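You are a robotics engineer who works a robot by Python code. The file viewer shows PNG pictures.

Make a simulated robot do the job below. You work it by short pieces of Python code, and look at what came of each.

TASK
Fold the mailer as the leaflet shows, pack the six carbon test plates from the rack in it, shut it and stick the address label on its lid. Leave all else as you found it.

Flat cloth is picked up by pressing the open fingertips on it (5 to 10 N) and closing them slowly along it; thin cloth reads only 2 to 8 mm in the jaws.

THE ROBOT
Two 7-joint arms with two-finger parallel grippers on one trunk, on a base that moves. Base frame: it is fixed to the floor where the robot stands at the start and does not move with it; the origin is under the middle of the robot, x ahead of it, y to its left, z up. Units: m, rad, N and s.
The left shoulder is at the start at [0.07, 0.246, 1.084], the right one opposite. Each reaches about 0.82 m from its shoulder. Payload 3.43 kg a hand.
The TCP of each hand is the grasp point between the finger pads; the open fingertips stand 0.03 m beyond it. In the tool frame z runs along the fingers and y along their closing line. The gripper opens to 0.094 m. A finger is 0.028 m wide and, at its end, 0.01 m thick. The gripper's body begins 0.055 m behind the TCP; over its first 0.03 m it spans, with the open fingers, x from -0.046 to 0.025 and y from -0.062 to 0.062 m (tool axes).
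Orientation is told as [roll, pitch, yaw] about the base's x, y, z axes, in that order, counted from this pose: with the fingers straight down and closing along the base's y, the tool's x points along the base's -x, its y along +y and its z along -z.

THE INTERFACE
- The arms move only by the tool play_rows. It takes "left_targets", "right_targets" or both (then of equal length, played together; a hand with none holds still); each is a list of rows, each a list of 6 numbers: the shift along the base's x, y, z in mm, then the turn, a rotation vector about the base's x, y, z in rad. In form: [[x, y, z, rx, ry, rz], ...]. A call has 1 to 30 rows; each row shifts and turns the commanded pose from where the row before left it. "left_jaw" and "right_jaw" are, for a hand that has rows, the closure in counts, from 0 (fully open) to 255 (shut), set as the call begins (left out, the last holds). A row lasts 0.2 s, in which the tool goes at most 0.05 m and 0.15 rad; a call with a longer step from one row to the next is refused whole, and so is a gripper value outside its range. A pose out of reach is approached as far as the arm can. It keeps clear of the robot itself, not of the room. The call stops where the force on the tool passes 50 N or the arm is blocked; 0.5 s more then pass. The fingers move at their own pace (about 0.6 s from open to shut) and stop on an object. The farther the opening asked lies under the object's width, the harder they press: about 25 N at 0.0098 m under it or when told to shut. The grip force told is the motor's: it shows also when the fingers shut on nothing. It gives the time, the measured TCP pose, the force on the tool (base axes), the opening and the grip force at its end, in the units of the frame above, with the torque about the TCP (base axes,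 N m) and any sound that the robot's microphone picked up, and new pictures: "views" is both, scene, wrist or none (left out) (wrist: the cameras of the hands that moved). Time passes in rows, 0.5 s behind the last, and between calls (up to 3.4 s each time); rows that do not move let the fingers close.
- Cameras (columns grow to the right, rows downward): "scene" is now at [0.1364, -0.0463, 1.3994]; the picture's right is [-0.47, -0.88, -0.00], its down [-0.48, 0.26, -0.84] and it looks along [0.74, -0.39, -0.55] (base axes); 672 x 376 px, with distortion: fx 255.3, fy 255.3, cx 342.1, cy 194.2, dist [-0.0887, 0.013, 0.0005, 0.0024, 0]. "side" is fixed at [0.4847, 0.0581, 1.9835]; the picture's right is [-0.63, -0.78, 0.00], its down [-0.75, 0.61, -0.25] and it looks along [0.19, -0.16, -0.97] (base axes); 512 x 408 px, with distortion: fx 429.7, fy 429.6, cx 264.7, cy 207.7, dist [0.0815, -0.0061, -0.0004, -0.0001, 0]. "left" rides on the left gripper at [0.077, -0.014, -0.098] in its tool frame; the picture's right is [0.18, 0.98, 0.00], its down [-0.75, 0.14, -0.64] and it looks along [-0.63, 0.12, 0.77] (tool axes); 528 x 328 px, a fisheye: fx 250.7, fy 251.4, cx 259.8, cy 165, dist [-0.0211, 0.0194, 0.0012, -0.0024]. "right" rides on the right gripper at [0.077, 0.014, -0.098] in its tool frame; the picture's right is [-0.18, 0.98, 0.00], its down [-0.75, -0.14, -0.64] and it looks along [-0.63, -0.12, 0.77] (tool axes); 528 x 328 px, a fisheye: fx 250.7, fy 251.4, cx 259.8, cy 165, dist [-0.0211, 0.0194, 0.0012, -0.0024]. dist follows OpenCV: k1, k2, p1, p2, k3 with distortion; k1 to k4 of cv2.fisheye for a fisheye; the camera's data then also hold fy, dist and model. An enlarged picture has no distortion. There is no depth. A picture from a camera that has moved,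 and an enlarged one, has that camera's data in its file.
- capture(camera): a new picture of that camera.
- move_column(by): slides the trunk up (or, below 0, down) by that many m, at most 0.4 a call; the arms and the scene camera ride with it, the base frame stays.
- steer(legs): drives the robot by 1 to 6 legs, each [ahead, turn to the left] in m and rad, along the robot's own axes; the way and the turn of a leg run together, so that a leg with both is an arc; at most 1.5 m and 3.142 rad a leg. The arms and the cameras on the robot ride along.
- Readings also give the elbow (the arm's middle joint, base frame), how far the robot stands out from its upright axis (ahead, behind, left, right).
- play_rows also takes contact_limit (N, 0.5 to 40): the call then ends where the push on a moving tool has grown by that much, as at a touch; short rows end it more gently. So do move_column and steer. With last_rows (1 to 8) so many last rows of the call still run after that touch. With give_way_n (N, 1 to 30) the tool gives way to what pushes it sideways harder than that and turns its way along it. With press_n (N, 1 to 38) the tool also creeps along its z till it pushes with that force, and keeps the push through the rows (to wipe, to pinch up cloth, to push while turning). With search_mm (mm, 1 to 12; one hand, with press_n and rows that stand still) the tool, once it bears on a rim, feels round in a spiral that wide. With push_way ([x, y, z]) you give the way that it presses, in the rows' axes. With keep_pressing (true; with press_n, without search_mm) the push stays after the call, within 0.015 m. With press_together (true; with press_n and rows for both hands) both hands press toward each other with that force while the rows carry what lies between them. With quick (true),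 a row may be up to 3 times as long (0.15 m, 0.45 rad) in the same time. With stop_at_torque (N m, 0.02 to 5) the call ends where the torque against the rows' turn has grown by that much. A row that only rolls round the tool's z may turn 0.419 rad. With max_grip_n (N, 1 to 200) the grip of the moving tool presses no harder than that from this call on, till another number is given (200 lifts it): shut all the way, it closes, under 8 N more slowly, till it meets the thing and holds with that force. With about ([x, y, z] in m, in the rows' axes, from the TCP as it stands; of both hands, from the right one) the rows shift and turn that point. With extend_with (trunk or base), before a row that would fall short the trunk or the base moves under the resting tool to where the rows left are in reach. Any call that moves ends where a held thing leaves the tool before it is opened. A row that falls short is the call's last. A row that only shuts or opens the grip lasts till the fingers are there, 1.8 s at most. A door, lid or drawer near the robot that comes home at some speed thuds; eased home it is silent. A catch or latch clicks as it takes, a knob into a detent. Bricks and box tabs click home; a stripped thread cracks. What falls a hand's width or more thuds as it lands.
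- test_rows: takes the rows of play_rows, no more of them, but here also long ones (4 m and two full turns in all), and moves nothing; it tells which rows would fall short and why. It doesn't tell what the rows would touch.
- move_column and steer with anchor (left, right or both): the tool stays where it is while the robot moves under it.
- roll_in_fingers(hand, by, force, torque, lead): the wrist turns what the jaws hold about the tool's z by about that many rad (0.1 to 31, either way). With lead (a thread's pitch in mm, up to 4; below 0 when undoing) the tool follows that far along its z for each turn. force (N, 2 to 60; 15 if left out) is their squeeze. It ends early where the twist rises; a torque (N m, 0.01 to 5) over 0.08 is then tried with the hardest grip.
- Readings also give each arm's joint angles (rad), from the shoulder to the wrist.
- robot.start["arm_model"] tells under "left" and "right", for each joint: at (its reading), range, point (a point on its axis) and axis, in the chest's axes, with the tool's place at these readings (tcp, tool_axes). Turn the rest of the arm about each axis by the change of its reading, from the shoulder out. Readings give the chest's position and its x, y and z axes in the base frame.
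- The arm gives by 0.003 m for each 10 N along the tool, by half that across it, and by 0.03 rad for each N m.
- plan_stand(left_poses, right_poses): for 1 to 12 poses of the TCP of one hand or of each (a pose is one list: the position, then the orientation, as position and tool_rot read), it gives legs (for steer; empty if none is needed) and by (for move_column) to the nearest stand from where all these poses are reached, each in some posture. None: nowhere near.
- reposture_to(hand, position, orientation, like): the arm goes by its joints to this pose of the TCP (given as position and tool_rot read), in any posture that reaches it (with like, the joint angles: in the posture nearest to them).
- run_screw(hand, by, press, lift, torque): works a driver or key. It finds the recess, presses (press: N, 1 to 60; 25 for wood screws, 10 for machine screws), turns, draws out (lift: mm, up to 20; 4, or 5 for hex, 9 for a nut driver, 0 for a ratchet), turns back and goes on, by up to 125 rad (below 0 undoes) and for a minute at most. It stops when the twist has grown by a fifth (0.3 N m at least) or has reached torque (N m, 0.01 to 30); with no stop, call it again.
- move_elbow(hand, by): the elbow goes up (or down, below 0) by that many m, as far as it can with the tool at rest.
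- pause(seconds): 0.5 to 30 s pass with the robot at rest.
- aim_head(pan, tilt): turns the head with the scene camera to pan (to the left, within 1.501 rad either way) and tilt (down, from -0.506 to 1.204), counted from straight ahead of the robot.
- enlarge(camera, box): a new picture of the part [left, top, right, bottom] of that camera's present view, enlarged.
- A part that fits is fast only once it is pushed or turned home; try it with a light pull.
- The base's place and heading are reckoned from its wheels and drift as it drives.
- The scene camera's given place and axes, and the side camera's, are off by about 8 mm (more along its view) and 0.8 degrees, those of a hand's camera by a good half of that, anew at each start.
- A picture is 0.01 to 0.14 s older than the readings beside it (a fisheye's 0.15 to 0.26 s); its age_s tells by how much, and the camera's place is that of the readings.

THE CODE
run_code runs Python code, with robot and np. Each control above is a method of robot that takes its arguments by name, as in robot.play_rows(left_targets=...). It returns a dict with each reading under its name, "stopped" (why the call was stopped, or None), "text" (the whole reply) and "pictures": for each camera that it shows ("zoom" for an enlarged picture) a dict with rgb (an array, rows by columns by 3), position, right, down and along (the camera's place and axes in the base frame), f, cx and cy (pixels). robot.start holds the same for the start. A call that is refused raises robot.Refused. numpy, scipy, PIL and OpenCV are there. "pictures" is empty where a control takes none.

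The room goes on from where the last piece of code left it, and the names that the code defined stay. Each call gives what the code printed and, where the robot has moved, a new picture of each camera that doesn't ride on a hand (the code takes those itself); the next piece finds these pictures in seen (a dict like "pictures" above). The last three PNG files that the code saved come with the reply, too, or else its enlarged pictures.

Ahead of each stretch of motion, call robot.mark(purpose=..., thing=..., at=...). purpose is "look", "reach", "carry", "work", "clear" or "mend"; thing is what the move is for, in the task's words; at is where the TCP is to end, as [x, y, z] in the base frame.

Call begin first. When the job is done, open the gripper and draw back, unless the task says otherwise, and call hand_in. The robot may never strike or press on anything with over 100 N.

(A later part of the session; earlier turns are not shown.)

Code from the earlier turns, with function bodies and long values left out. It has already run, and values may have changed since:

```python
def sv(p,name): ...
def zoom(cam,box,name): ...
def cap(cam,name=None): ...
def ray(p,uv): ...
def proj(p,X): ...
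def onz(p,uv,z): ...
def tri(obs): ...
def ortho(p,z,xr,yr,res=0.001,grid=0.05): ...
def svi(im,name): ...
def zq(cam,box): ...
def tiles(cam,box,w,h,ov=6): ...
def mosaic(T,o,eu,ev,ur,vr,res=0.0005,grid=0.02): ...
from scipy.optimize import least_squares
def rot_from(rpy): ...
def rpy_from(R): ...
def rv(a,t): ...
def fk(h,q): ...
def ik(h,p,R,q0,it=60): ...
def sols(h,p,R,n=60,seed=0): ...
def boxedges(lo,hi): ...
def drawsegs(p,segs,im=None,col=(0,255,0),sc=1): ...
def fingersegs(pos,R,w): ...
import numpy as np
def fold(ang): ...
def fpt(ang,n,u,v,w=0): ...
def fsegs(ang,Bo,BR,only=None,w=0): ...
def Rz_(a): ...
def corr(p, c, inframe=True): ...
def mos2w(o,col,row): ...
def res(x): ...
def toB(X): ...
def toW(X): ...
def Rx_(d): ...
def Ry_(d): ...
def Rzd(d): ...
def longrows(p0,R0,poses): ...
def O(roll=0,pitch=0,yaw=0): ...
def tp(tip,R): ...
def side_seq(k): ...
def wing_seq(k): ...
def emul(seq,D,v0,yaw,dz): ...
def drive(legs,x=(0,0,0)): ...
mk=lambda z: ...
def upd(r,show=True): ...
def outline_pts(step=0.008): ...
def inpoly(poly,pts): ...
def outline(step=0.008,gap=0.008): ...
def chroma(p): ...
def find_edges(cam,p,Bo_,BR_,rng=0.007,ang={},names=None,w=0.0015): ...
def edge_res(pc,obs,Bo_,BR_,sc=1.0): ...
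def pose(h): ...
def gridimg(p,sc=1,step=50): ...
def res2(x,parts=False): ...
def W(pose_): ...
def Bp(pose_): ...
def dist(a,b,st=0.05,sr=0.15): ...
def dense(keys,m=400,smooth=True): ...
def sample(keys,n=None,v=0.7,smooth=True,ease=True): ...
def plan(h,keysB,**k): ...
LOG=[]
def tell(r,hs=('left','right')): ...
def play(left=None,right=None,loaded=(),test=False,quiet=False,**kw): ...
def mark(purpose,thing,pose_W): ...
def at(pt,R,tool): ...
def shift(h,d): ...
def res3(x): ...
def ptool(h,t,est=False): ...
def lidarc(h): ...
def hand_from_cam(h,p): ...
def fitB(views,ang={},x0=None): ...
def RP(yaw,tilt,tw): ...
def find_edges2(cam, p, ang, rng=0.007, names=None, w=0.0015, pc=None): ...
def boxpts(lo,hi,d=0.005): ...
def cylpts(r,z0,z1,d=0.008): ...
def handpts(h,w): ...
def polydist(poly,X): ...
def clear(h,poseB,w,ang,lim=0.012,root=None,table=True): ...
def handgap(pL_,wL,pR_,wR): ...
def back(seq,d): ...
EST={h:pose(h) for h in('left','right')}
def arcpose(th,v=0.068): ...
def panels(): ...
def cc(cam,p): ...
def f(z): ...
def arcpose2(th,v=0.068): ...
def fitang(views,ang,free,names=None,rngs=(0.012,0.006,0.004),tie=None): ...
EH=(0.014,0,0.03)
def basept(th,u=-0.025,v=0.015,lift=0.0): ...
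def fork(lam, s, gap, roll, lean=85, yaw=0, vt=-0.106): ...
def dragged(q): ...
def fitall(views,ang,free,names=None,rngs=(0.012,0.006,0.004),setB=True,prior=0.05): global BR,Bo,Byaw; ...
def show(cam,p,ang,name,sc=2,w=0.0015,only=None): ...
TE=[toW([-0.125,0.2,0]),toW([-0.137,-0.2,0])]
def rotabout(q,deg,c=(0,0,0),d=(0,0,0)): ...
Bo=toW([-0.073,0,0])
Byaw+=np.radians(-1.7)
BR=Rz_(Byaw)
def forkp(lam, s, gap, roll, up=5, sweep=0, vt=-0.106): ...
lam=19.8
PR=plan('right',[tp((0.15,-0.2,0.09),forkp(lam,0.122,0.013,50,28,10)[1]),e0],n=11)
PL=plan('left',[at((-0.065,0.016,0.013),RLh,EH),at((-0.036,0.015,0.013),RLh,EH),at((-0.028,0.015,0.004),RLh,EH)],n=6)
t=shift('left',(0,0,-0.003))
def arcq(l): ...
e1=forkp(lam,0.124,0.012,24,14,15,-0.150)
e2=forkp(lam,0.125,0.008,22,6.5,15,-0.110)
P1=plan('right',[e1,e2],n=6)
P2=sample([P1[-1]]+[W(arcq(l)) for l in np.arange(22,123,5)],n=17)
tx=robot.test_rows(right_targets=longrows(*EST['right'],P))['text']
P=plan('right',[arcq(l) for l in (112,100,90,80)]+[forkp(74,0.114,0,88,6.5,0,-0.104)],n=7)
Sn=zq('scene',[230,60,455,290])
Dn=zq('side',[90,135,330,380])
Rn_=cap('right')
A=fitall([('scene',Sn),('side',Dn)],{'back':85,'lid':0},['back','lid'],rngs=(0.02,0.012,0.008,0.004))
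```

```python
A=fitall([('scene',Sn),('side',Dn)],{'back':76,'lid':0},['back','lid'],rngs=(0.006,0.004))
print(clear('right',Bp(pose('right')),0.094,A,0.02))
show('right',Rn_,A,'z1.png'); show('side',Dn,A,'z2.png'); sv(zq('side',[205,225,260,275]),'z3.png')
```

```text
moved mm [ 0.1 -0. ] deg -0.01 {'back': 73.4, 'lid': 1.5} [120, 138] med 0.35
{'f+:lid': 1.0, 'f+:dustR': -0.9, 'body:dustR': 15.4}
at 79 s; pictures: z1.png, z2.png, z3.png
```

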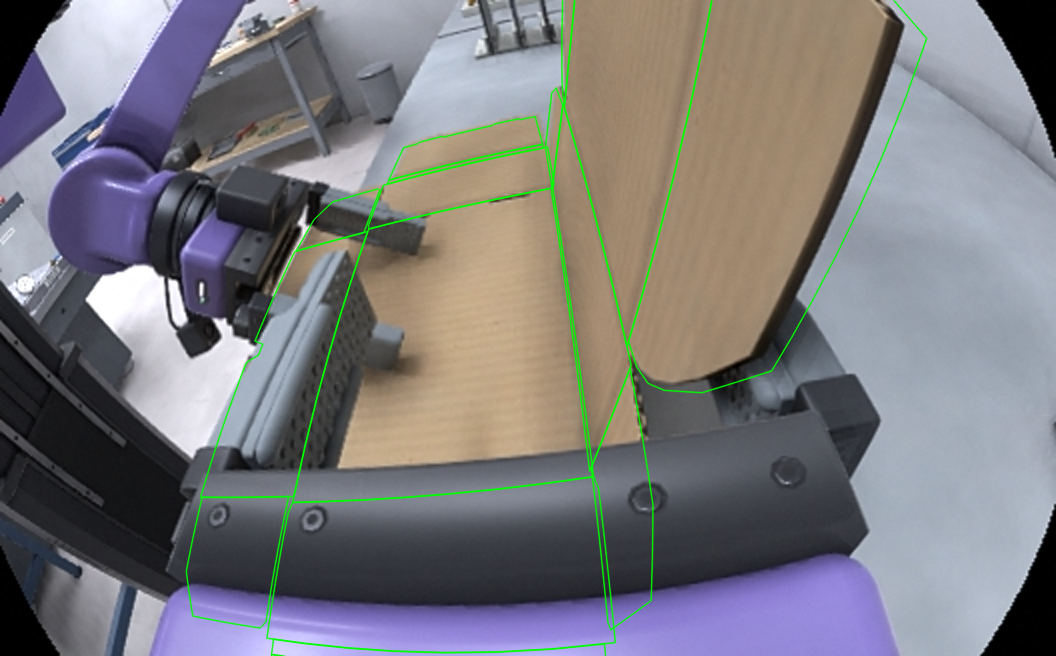

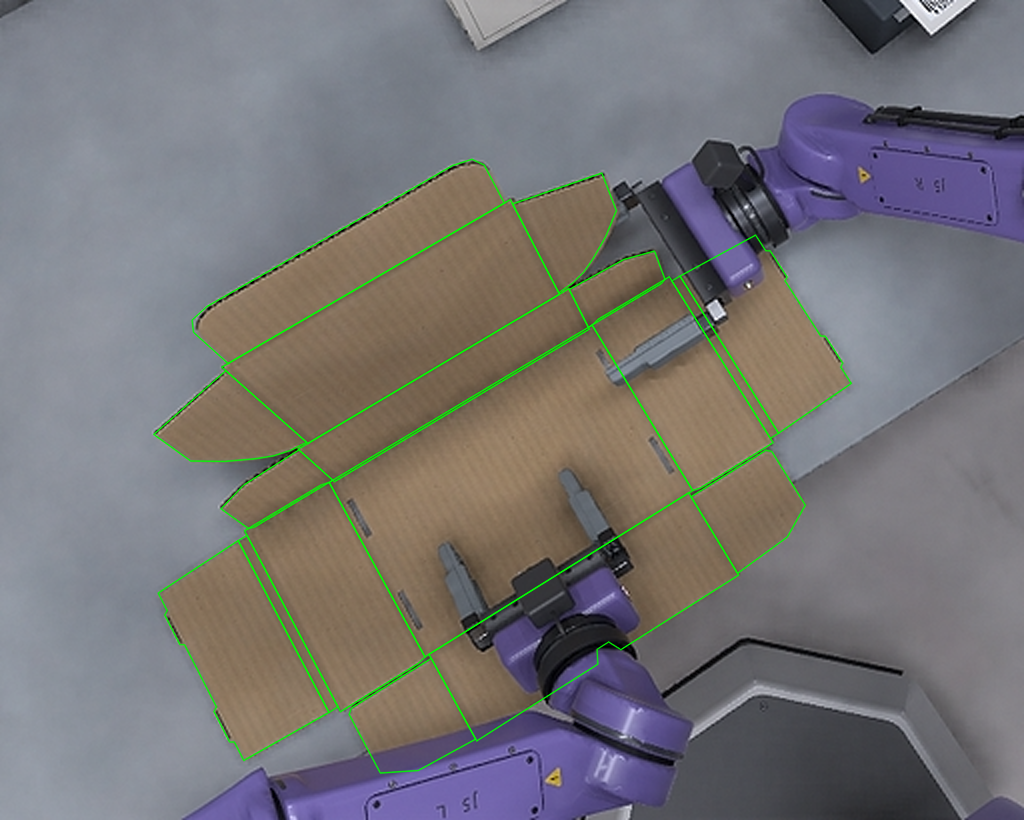

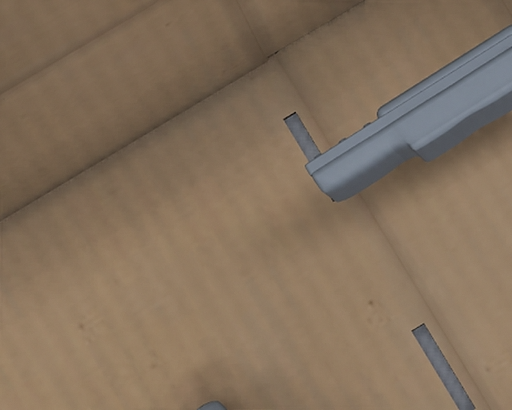

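```python
P=plan('right',[forkp(64,0.116,0,76,6.5,2,-0.106),forkp(55,0.118,0,66,6.5,4,-0.108)],n=4)
play(right=P,test=True); print(clear('right',Bp(P[-1]),0.094,{'back':66}))
mark('work','mailer back wall',P[-1]); play(right=P)
Sn=zq('scene',[230,60,455,290]); Dn=zq('side',[90,135,330,380]); Rn_=cap('right')
def scan(views,ang,key,vals,names=None):
    best=[]
    for v in vals:
        a=dict(ang); a[key]=v; best.append(sum(len(find_edges2(c,p,a,0.003,names)[1]) for c,p in views))
    i=int(np.argmax(best)); print(key,vals[i],best); a=dict(ang); a[key]=vals[i]; return a
A=scan([('scene',Sn),('side',Dn)],{'lid':0},'back',np.arange(52,76,1.0),['tuck','dustL','dustR'])
A=fitall([('scene',Sn),('side',Dn)],A,['back','lid'],rngs=(0.006,0.004))
print(clear('right',Bp(pose('right')),0.094,A,0.03))
show('right',Rn_,A,'z1.png'); show('side',Dn,A,'z2.png')
```

```text
4 rows: every row is in reach
{}
right err mm [ 0.3  1.  -0.5] [ 0.17 -0.23  0.31]
t 80.1 stopped: None
left tip [-21.8  11.9  11.2] rpy [ -0.  -54.8  -0. ] F [-0.4  0.1 20.6] T [ 0.08 -0.35 -0.05] w 0.0943 g 0.1 q [ 1.38  0.26  0.97  2.   -2.35 -1.85  2.73] el [-0.13  0.3   0.31]
right tip [ 104.6 -104.2  112.8] rpy [ -82.4   66.2 -175.1] F [ 0.3 -0.4 -1.3] T [ 0.01  0.   -0.03] w 0.0942 g 0.0 q [ 1.57  0.58  0.68  1.14  1.17 -1.48  1.59] el [-0.14 -0.39  0.35]
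  > right joints allow a turn about the tool's z of: [1.396, -4.887]
back 57.0 [75, 84, 85, 85, 114, 122, 90, 75, 74, 53, 36, 11, 11, 7, 8, 5, 5, 3, 4, 2, 0, 1, 1, 0]
moved mm [ 0.1 -0. ] deg -0.03 {'lid': 1.7, 'back': 55.5} [126, 139] med 0.33
{'f+:lid': 2.9, 'f+:dustR': -0.6, 'body:beR': 20.5, 'body:dustR': 18.8}
at 80 s; pictures: scene, side, z1.png, z2.png
```

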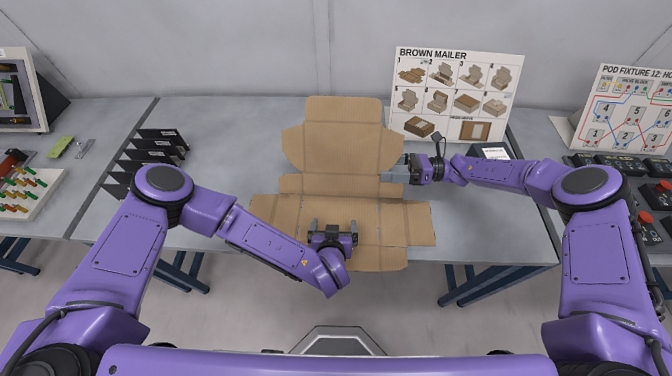

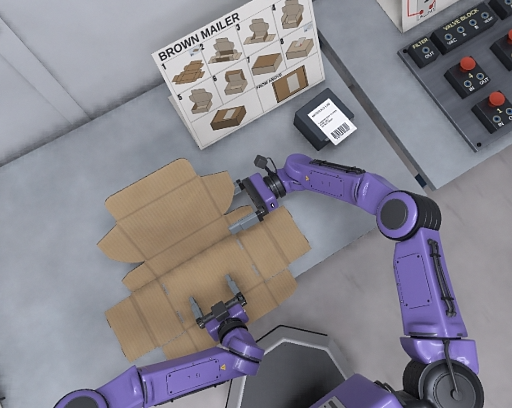

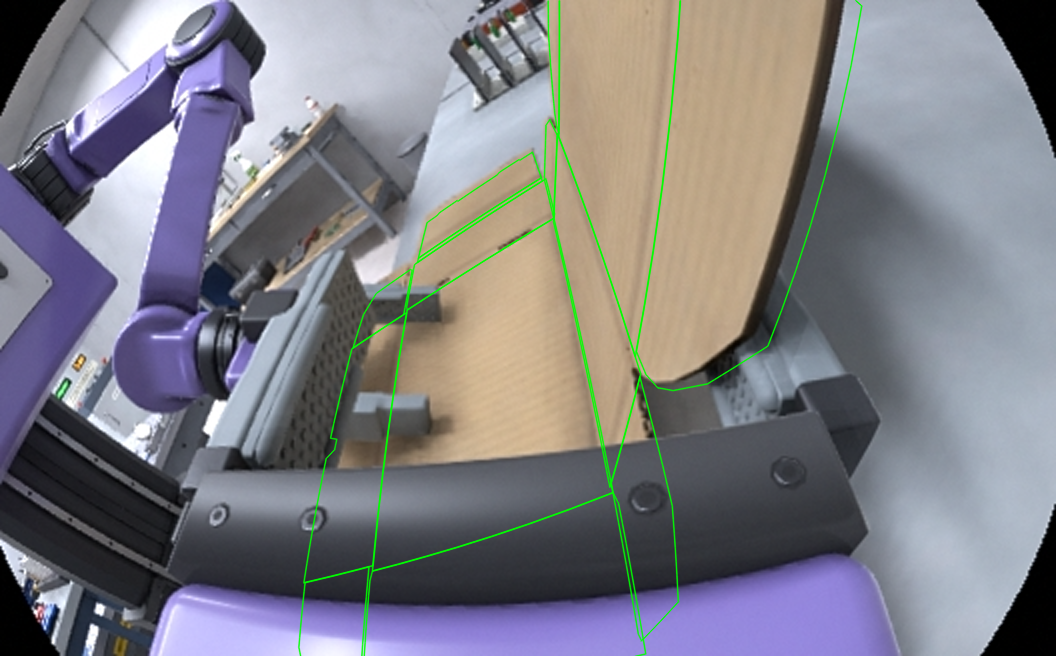

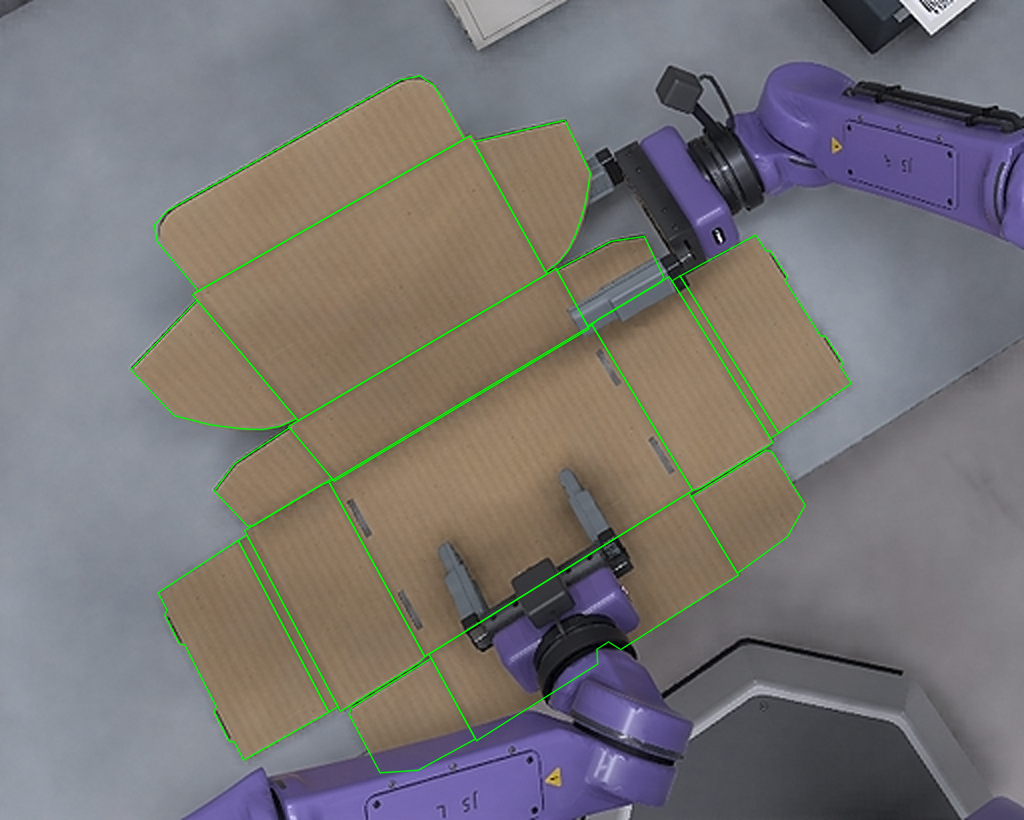

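```python
def meanF(sec=2.0):
    r=upd(robot.pause(seconds=sec),False)
    out={}
    for h in('left','right'):
        k=h+'_mean force'
        if k in r: out[h]=np.array(r[k])@BR
    print('t',r['time_s'],out); return r
r=meanF(2.0)
Sn=zq('scene',[230,60,455,290]); Dn=zq('side',[90,135,330,380]); Rn_=cap('right')
A=fitall([('scene',Sn),('side',Dn)],A,['back','lid','dustR','dustL','tuck'],rngs=(0.006,0.004))
sv(zq('right',[300,90,440,230]),'z1.png')
```

```text
t 82.1 {'left': array([-0.1549,  0.0315, 21.06  ]), 'right': array([ 0.3049,  0.3091, -0.03  ])}
moved mm [-0.1 -0. ] deg 0.0 {'lid': -0.4, 'back': 56.7, 'dustR': 0.2, 'dustL': -0.1, 'tuck': 1.8} [127, 139] med 0.33
at 82 s; pictures: scene, side, z1.png
```

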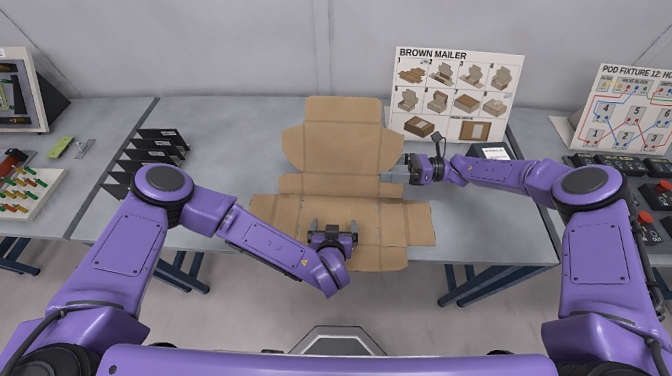

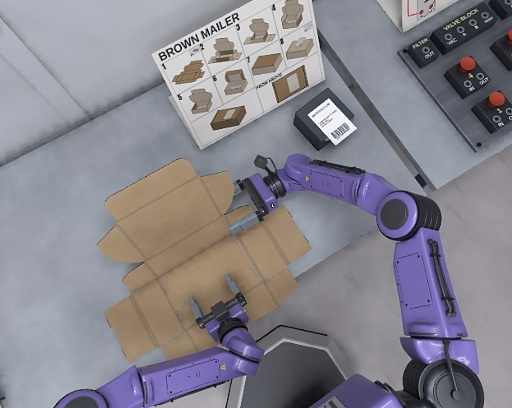

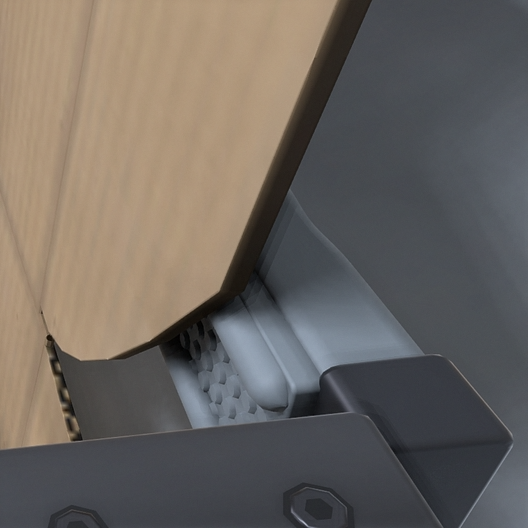

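```python
TIPP=np.vstack([boxpts((-0.014,-0.010,0.012),(0.014,0.010,0.03),0.004)])
def onpanel(ang,name,uv,R,gap,side=-1,pts=None):
    # pose whose fingertip centre projects on (u,v) of the flat blank and stands gap off that face of the panel
    P,T=fold(ang); Rp,t=T[name]; n=Rp[:,2]*side; pt=Rp@np.array([uv[0],uv[1],0])+t
    X=(TIPP if pts is None else pts)@R.T; h=X@n; k=np.exp(-(h-h.min())/0.0015); c=(X*k[:,None]).sum(0)/k.sum()
    c=c-n*(c@n-h.min())
    return (pt+n*(0.0015+gap)-c,R)
def cl(x,a,b): return min(1,max(0,(x-a)/(b-a)))
def sm(x,a,b): t=cl(x,a,b); return t*t*(3-2*t)
def pushq(l,gap=0.0,vt=None):
    s=0.098-0.036*sm(l,70,125); g=8+37*sm(l,105,160)
    R=Rx_(-g)@Rzd(-4*(1-cl(l,60,90)))@Ry_(90-min(l+6,90))@O(90,0,-90)
    if vt is None: vt=-0.106+0.010*sm(l,110,150)
    P,T=fold({'back':l}); Rp,t=T['back']; n=-Rp[:,2]
    if l<110:
        p=Rp@np.array([0.0763+s,vt,0])+t+n*(0.0015+gap+0.0135)
        return tp(p,R)
    p=Rp@np.array([0.0763+s,vt,0])+t; X=(TIPP-[0,0,0.03])@R.T
    f=sm(l,110,135)
    return tp(p+n*(0.0015+gap+(1-f)*0.0135-f*(X@n).min()),R)
for l in (57,70,90,105,120,130,140,150,165,174):
    q=pushq(l); print(l,((q[0]+0.03*q[1][:,2])*1000).round(0),clear('right',q,0,{'back':l},0.012))
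out=forkp(55,0.115,0.004,64,9,4,-0.178)
out2=pushq(56,0.008,-0.180)
print(clear('right',out,0.094,A,0.02),clear('right',out2,0,A,0.02),(out2[0]-0.19*out2[1][:,2]))
print(robot.test_rows(right_targets=longrows(*EST['right'],[W(q) for q in [out,out2,pushq(56,0.006)]+[pushq(l) for l in (70,90,110,130,150,174)]]))['text'])
```

```text
57 [ 142. -106.   74.] {'f+:lid': 11.7, 'f+:dustR': 4.9, 'f-:back': 10.6, 'f-:lid': 1.8, 'f-:dustR': -1.5}
70 [ 124. -106.   87.] {'f+:lid': 11.8, 'f+:dustR': 7.0, 'f-:back': 10.6, 'f-:lid': 1.9, 'f-:dustR': -1.5}
90 [  91. -106.   87.] {'f-:back': 3.5, 'f-:lid': 3.5, 'f-:beR': 4.4, 'f-:dustR': -1.0}
105 [  72. -106.   74.] {'f+:back': 9.9, 'f+:beR': 10.2, 'f-:back': 0.3, 'f-:lid': 3.1, 'f-:beR': -0.5, 'f-:dustR': -0.2, 'body:beR': 9.5}
120 [  59. -104.   62.] {'f+:back': 7.4, 'f+:beR': 8.2, 'f-:back': -1.3, 'f-:lid': 7.1, 'f-:beR': -1.3, 'f-:dustR': 5.3}
130 [  50. -101.   58.] {'f+:back': 7.4, 'f+:beR': 9.3, 'f-:back': -0.2, 'f-:lid': 8.6, 'f-:beR': 1.3, 'f-:dustR': 7.2, 'body:dustR': 8.1}
140 [ 40. -98.  53.] {'f+:back': 6.4, 'f+:beR': 9.8, 'f-:back': 0.0, 'f-:lid': 7.6, 'f-:beR': 4.1, 'f-:dustR': 7.3}
150 [ 30. -96.  44.] {'f+:back': 5.0, 'f+:beR': 9.4, 'f-:back': 0.0, 'f-:lid': 5.6, 'f-:beR': 5.6, 'f-:dustR': 7.9}
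165 [ 20. -96.  29.] {'f+:back': 2.6, 'f+:beR': 7.6, 'f-:back': -0.0, 'f-:lid': 2.5, 'f-:beR': 5.7, 'f-:dustR': 5.0}
174 [ 16. -96.  19.] {'f+:table': 10.4, 'f+:base': 7.4, 'f+:back': 1.0, 'f+:lid': 10.6, 'f+:beR': 6.6, 'f-:table': 10.4, 'f-:base': 7.4, 'f-:back': -0.0, 'f-:lid': 0.9, 'f-:beR': 5.8, 'f-:dustR': 3.2}
{'f+:dustR': 12.2} {'body:table': 17.6} [ 0.1348 -0.3973  0.0989]
every row is in reach
at 82 s; pictures: scene, side
```

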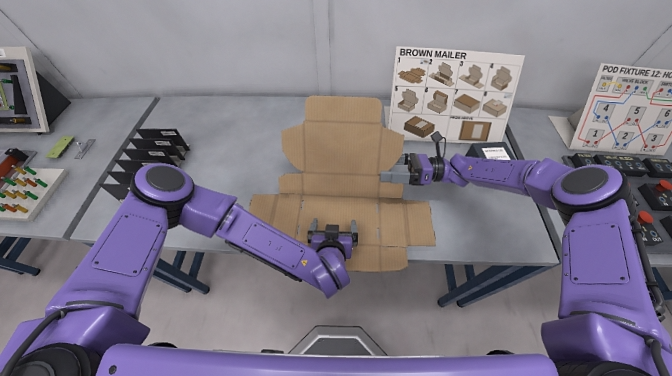

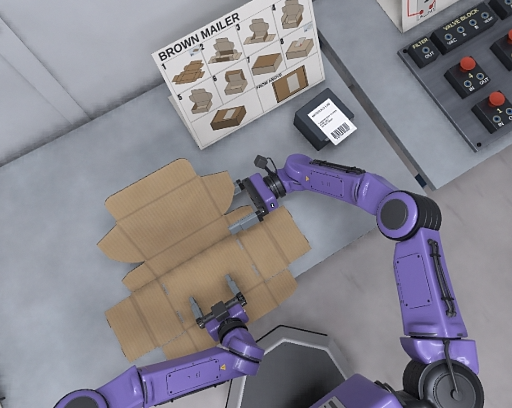

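```python
out=forkp(54,0.112,0.004,64,20,4,-0.172)
P=plan('right',[forkp(54.5,0.115,0.002,65,11,4,-0.14),out],n=4)
for b in P: print(clear('right',Bp(b),0.094,A,0.01),(Bp(b)[0]-0.19*Bp(b)[1][:,2]).round(3))
mark('clear','mailer lid',P[-1]); play(right=P)
Sn=zq('scene',[230,60,455,290]); Dn=zq('side',[90,135,330,380])
A=scan([('scene',Sn),('side',Dn)],{'lid':0},'back',np.arange(42,60,1.0),['tuck','dustL','dustR'])
A=fitall([('scene',Sn),('side',Dn)],A,['back','lid'],rngs=(0.006,0.004))
show('side',Dn,A,'z1.png')
```

```text
{'f+:dustR': 1.5} [ 0.096 -0.339  0.131]
{'f+:dustR': 4.7} [ 0.097 -0.36   0.145]
{'f+:dustR': 8.4} [ 0.097 -0.372  0.16 ]
{} [ 0.097 -0.375  0.169]
right err mm [-1.2 -1.4  1.2] [-0.2  -0.   -0.04]
t 83.3 stopped: None
left tip [-21.7  11.8  11.1] rpy [ -0.  -54.8  -0. ] F [-0.2  0.3 23.5] T [ 0.08 -0.36  0.03] w 0.0943 g 0.0 q [ 1.38  0.25  0.97  1.99 -2.36 -1.85  2.73] el [-0.14  0.29  0.31]
right tip [ 105.  -165.9  106.4] rpy [ -54.4   59.9 -150.7] F [ 0.5 -0.5 -0.6] T [-0.    0.02 -0.01] w 0.0942 g 0.0 q [ 1.74  0.63  0.48  1.19  1.04 -1.4   1.66] el [-0.15 -0.4   0.39]
  > right joints allow a turn about the tool's z of: [1.396, -5.061]
back 49.0 [24, 34, 42, 75, 82, 85, 97, 122, 122, 122, 81, 73, 67, 56, 48, 46, 43, 40]
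moved mm [0.1 0.1] deg 0.0 {'lid': 1.3, 'back': 48.8} [127, 135] med 0.33
at 83 s; pictures: scene, side, z1.png
```

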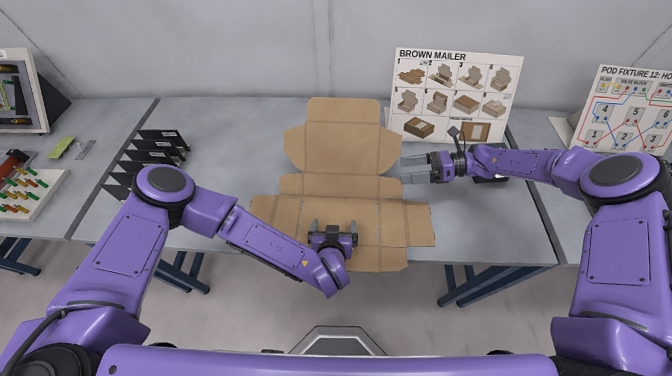

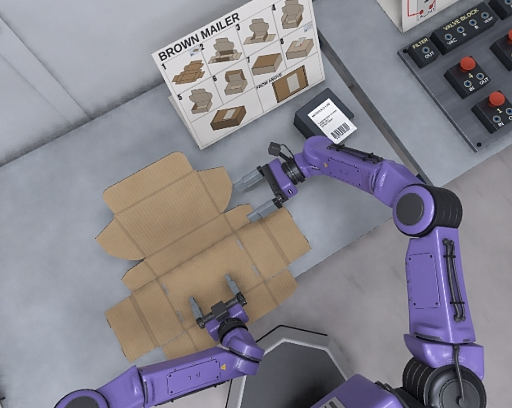

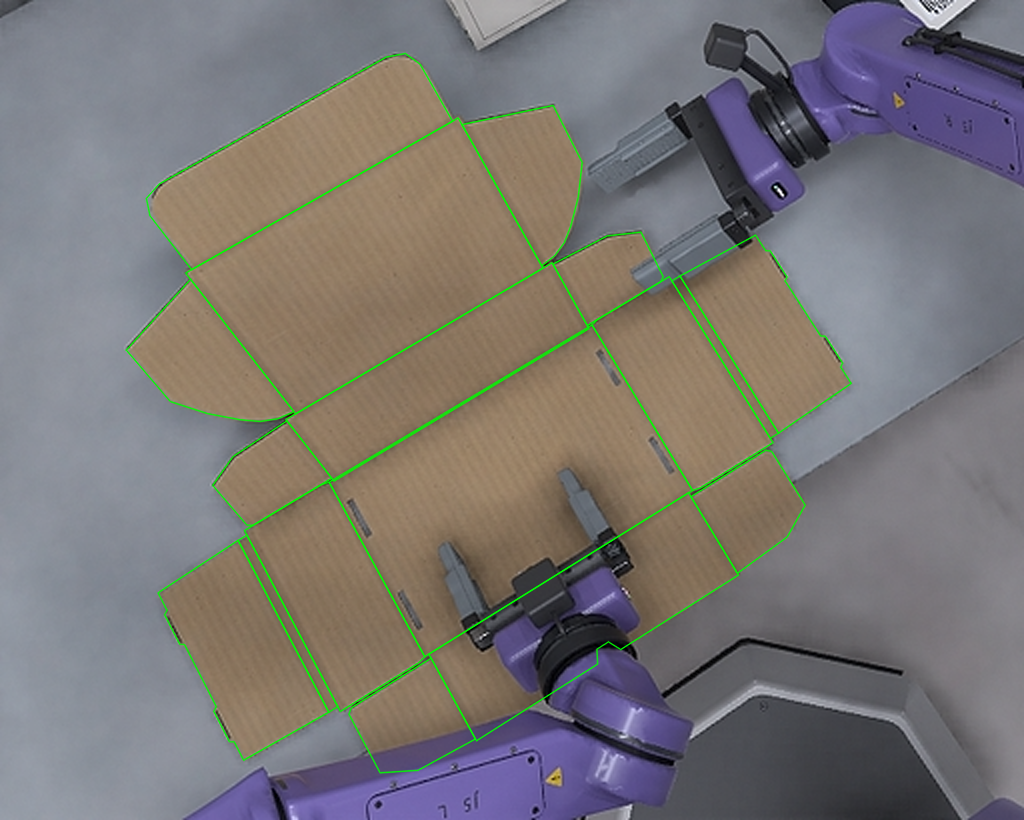

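```python
def pushq(l,gap=0.0,vt=None,gx=0):
    s=0.102-0.040*sm(l,65,125); g=10+35*sm(l,105,160)+gx
    R=Rx_(-g)@Rzd(-4*(1-cl(l,60,90)))@Ry_(90-min(l+6,90))@O(90,0,-90)
    if vt is None: vt=-0.106+0.010*sm(l,110,150)
    P,T=fold({'back':l}); Rp,t=T['back']; n=-Rp[:,2]
    p=Rp@np.array([0.0763+s,vt,0])+t; X=(TIPP-[0,0,0.03])@R.T; f=sm(l,110,135)
    return tp(p+n*(0.0015+gap+(1-f)*0.0135-f*(X@n).min()),R)
k=[pushq(49.5,0.010,-0.174,16),pushq(49.5,0.010,-0.140,7),pushq(50,0.008,-0.108,0)]
P1=plan('right',k[:1],n=4); P2=sample([P1[-1]]+[W(q) for q in k[1:]]+[W(pushq(l)) for l in np.arange(55,131,5)],n=19)
P=P1+P2
for i,b in enumerate(P[:10]): print(i,clear('right',Bp(b),max(0,0.094*(1-i/3)),A,0.008),(Bp(b)[0]-0.19*Bp(b)[1][:,2]).round(3))
print(clear('left',Bp(pose('left')),0.094,{'back':130,'lid':8},0.04,table=False))
tx=robot.test_rows(right_targets=longrows(*EST['right'],P))['text']; print(tx)
```

```text
0 {} [ 0.105 -0.375  0.167]
1 {} [ 0.121 -0.374  0.164]
2 {'f-:dustR': 7.4} [ 0.137 -0.372  0.16 ]
3 {} [ 0.146 -0.371  0.158]
4 {} [ 0.146 -0.368  0.151]
5 {'f-:dustR': 7.5} [ 0.147 -0.361  0.139]
6 {'f-:dustR': 0.5} [ 0.146 -0.349  0.125]
7 {'f-:dustR': -1.5} [ 0.145 -0.332  0.111]
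8 {'f+:dustR': 6.5, 'f-:lid': 5.6, 'f-:dustR': -1.4} [ 0.142 -0.323  0.103]
9 {'f+:lid': -0.9, 'f+:dustR': -1.5, 'f-:lid': -1.4, 'f-:dustR': -1.5} [ 0.131 -0.322  0.114]
{'f+:base': -1.2, 'f+:front': 25.0, 'f-:base': -1.2, 'f-:front': 25.0, 'body:front': 38.1, 'body:lid': 31.3, 'body:tuck': 36.3, 'wrist:lid': 36.2, 'wrist:tuck': 28.4, 'cam:front': 18.8}
every row is in reach
at 83 s; pictures: scene, side
```

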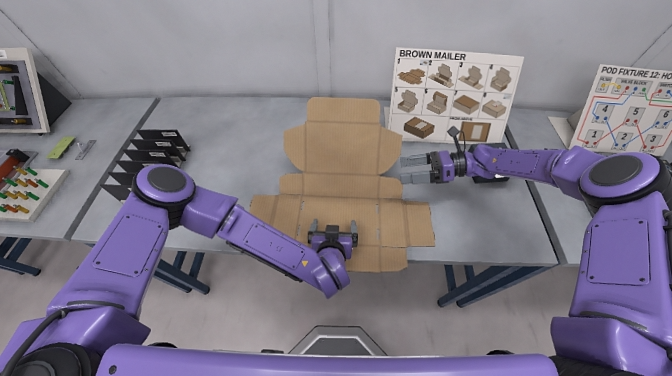

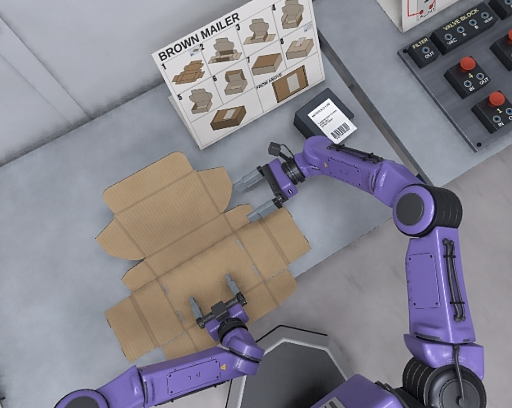

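```python
mark('work','mailer back wall',P[-1]); play(right=P+[P[-1]]*2,right_jaw=240)
print([l for l in LOG[-1].split('\n') if 'mean' in l])
Sn=zq('scene',[230,100,455,290]); Dn=zq('side',[90,135,330,380]); Rn_=cap('right')
A={'back':130,'lid':2}
show('right',Rn_,A,'z1.png',w=-0.0015); show('side',Dn,A,'z2.png',w=-0.0015)
```

```text
right err mm [ 2.7 -0.4  1.9] [ 0.27 -0.53 -0.19]
t 88.4 stopped: None
left tip [-21.6  11.6  11.1] rpy [ -0.1 -54.8   0.1] F [-0.7  0.3 20.8] T [ 0.11 -0.36  0.03] w 0.0943 g 0.2 q [ 1.38  0.26  0.97  2.   -2.35 -1.86  2.73] el [-0.13  0.3   0.31]
right tip [  52.5 -101.3   60.5] rpy [  1.3  65.1 -89. ] F [ 5.6 -0.3  4.1] T [ 0.05 -0.09 -0.12] w 0.004 g 0.0 q [ 1.82  0.56  0.44  1.48  0.95 -1.04  0.98] el [-0.14 -0.39  0.41]
  > right joints allow a turn about the tool's z of: [2.094, -5.061]
['left_mean force: [0.03, 0.31, 21.67]', 'right_mean force: [5.75, -1.61, 3.21]']
at 88 s; pictures: scene, side, z1.png, z2.png
```

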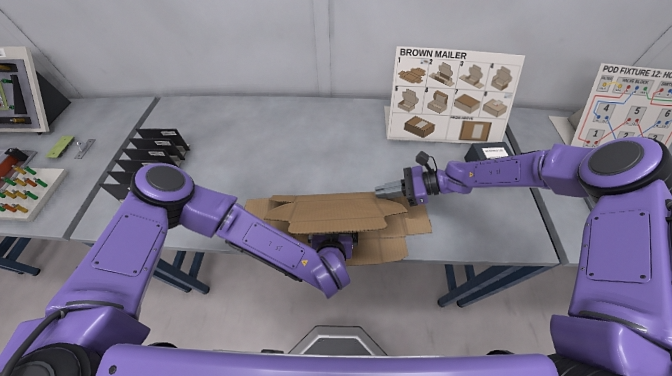

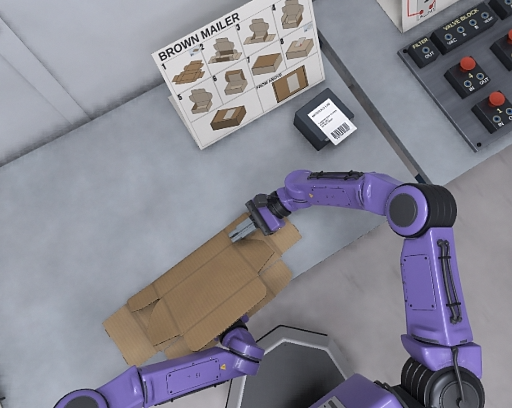

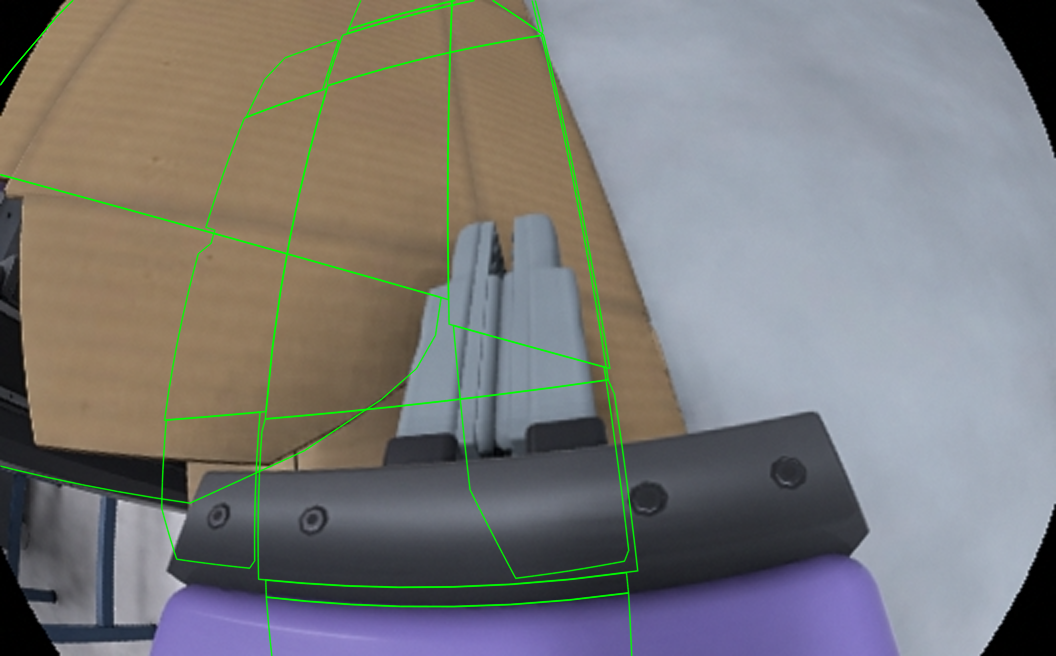

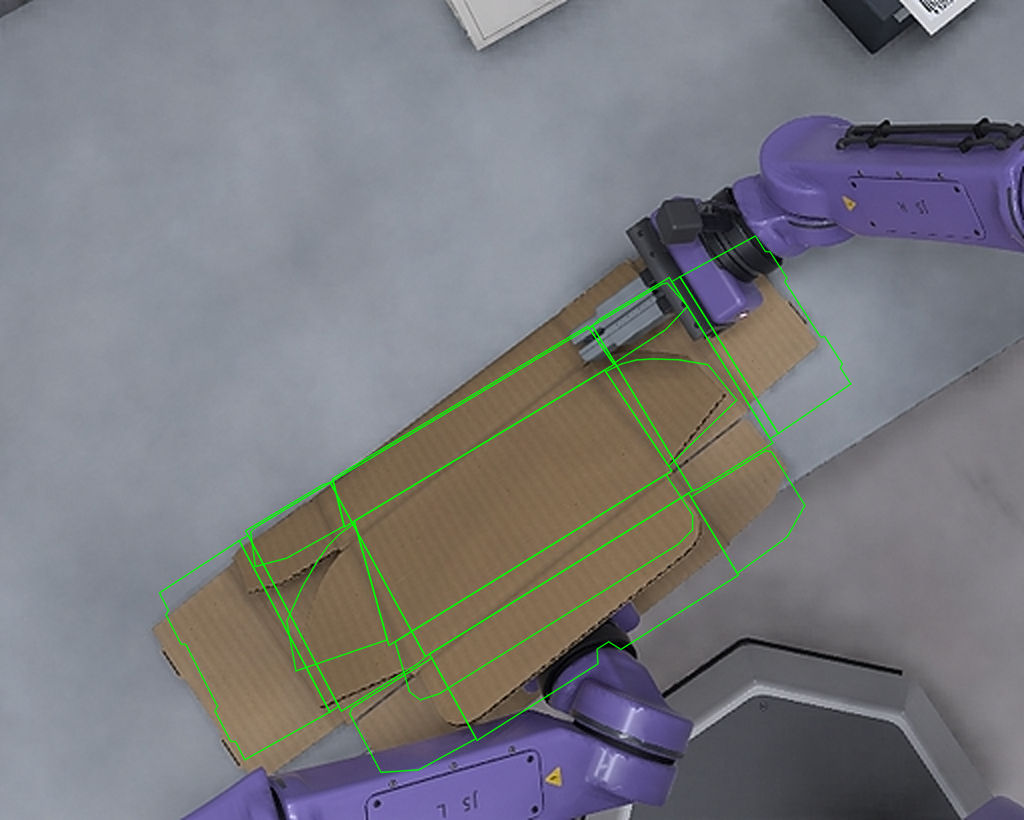

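```python
def fitpts(obs,ang,free,pose_free=True,setB=True,prior=0.02):
    # obs: (cam, picture, pixel, panel, u, v, w) in mm of the scaled flat blank
    global Bo,BR,Byaw
    O_=[(cc(c,p),ray(cc(c,p),uv)[0],n,np.array([u,v,w])/1000) for c,p,uv,n,u,v,w in obs]
    def f(z):
        a=dict(ang); a.update(zip(free,z[3:])); P,T=fold(a); b=Bo+[z[0]/1000,z[1]/1000,0]; Rb=Rz_(Byaw+np.radians(z[2])); r=[]
        for pc,d,n,X in O_:
            Y=Rb@(T[n][0]@X+T[n][1])+b-pc['position']; r.append(np.cross(Y,d)*1000)
        return np.concatenate(r+[z[:3]*(0.02 if pose_free else 100),(z[3:]-np.array([ang.get(k,0) for k in free]))*prior])
    s=least_squares(f,[0,0,0]+[ang.get(k,0) for k in free],loss='soft_l1',f_scale=1.5); z=s.x; a=dict(ang); a.update(zip(free,z[3:]))
    print('moved',(np.r_[z[:2],0]@BR).round(1)[:2],round(z[2],2),{k:round(float(v),1) for k,v in a.items()},'res',np.linalg.norm(f(z)[:3*len(O_)].reshape(-1,3),axis=1).round(1))
    if setB: Bo=Bo+[z[0]/1000,z[1]/1000,0]; Byaw+=np.radians(z[2]); BR=Rz_(Byaw)
    return a
h=lambda x,y:((x+0.5)/2-0.5,(y+0.5)/2-0.5)
obs=[('side',Dn,h(151,630),'inL',70.8,268.4,1.5),('side',Dn,h(818,342),'inR',-70.8,-268.4,1.5),('side',Dn,h(321,706),'dustL',269,170.4,0),('side',Dn,h(726,393),'dustR',269,-170.4,0),('side',Dn,h(249,591),'beL',131.4,186.5,0)]
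A=fitpts(obs,{'back':140,'lid':0},['back','lid'])
A=fitall([('scene',Sn),('side',Dn)],A,[],names=['inL','inR','feR','front'],rngs=(0.006,0.004))
A=fitpts(obs,A,['back','lid'],pose_free=False)
show('side',Dn,A,'z1.png',w=0); show('scene',Sn,A,'z2.png',w=0)
print('L',clear('left',Bp(pose('left')),0.094,A,0.02,table=False)); print('R',clear('right',Bp(pose('right')),0.004,A,0.02))
print(ptool('right',(0,0,0.03)),ptool('left',EH),toB(TE))
cap('left','z3.png');
```

```text
moved [9.5 9.6] 6.55 {'back': 130.7, 'lid': 13.3} res [1.  1.1 1.  1.7 0.8]
moved mm [-0.1  0.5] deg -0.15 {'back': 130.7, 'lid': 13.3} [38, 51] med 0.31
moved [ 0. -0.] 0.0 {'back': 131.1, 'lid': 12.6} res [1.4 1.4 0.9 1.9 1.1]
L {'f+:base': -1.1, 'f-:base': -1.2, 'f-:front': 16.1, 'wrist:tuck': 12.0}
R {'f+:back': 3.1, 'f+:lid': 9.8, 'f+:beR': -1.5, 'f+:dustR': 5.6, 'f-:back': 1.4, 'f-:lid': 4.3, 'f-:beR': 0.2, 'f-:dustR': -1.5, 'body:dustR': 11.3}
[ 0.0305 -0.1155  0.0605] [-0.0386  0.0059 -0.0003] [[-0.0972  0.2004  0.    ]
 [-0.1451 -0.1969  0.    ]]
at 88 s; pictures: z1.png, z2.png, z3.png
```

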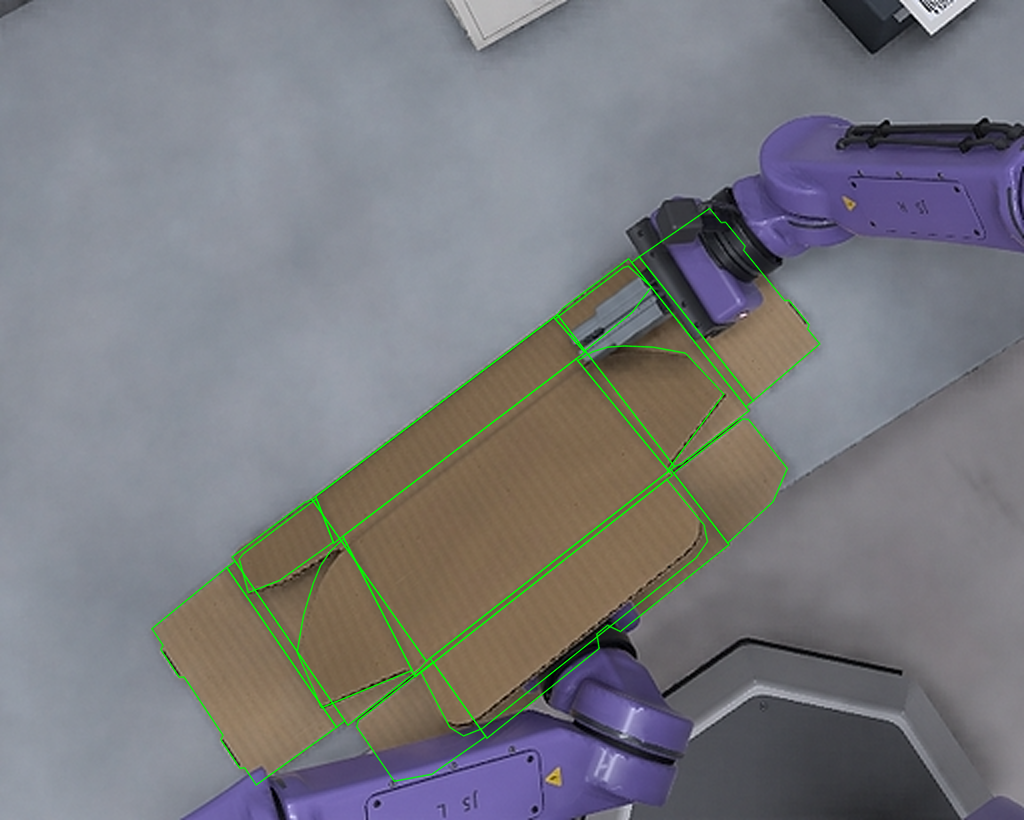

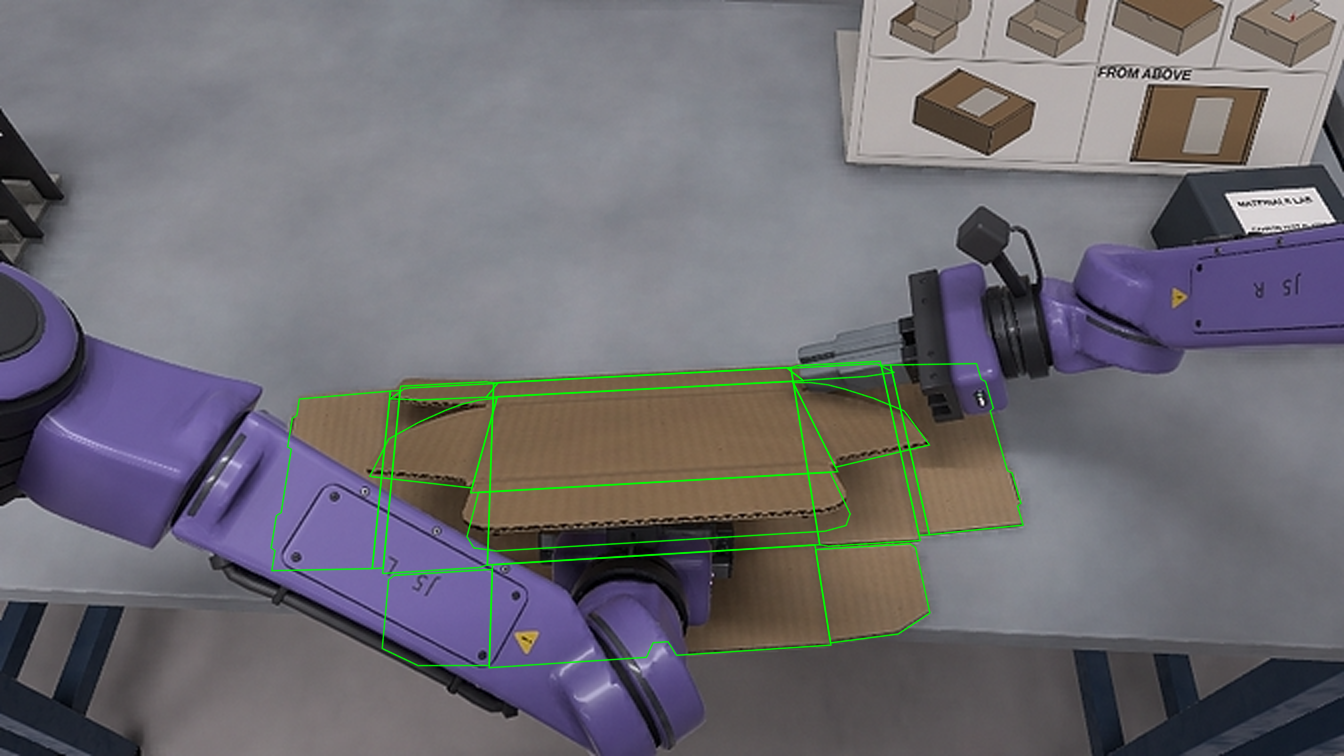

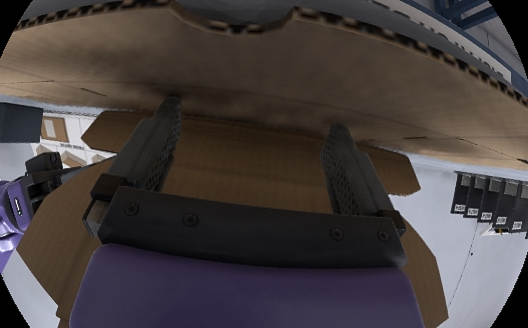

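```python
a=zq('side',[205,205,295,290]); b=zq('scene',[350,160,440,235]); c=zq('scene',[240,175,370,265])
sv(a,'z1.png'); sv(b,'z2.png'); sv(c,'z3.png')
```

```text
at 88 s; pictures: z1.png, z2.png, z3.png
```

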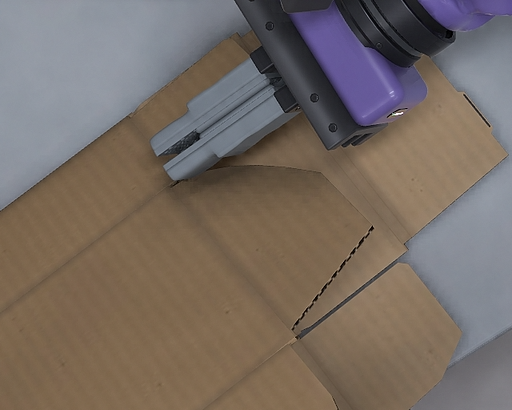

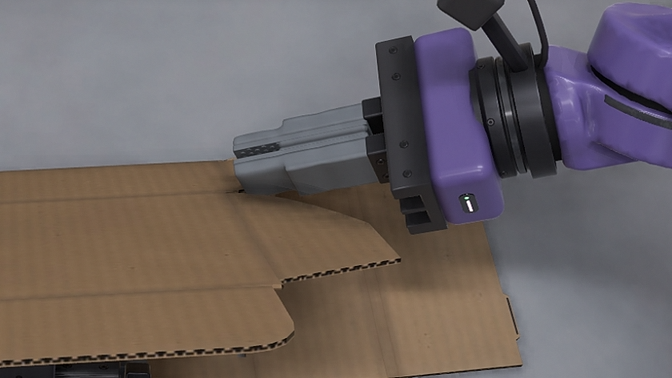

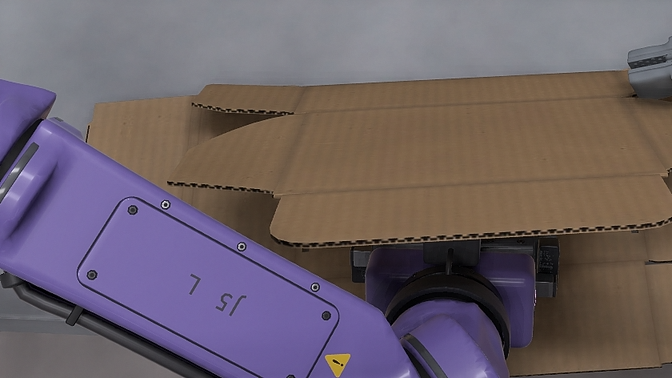

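```python
sv(zq('left',[20,60,220,260]),'z1.png'); sv(zq('right',[120,40,380,260]),'z2.png'); sv(zq('side',[170,270,280,370]),'z3.png')
```

```text
at 88 s; pictures: z1.png, z2.png, z3.png
```

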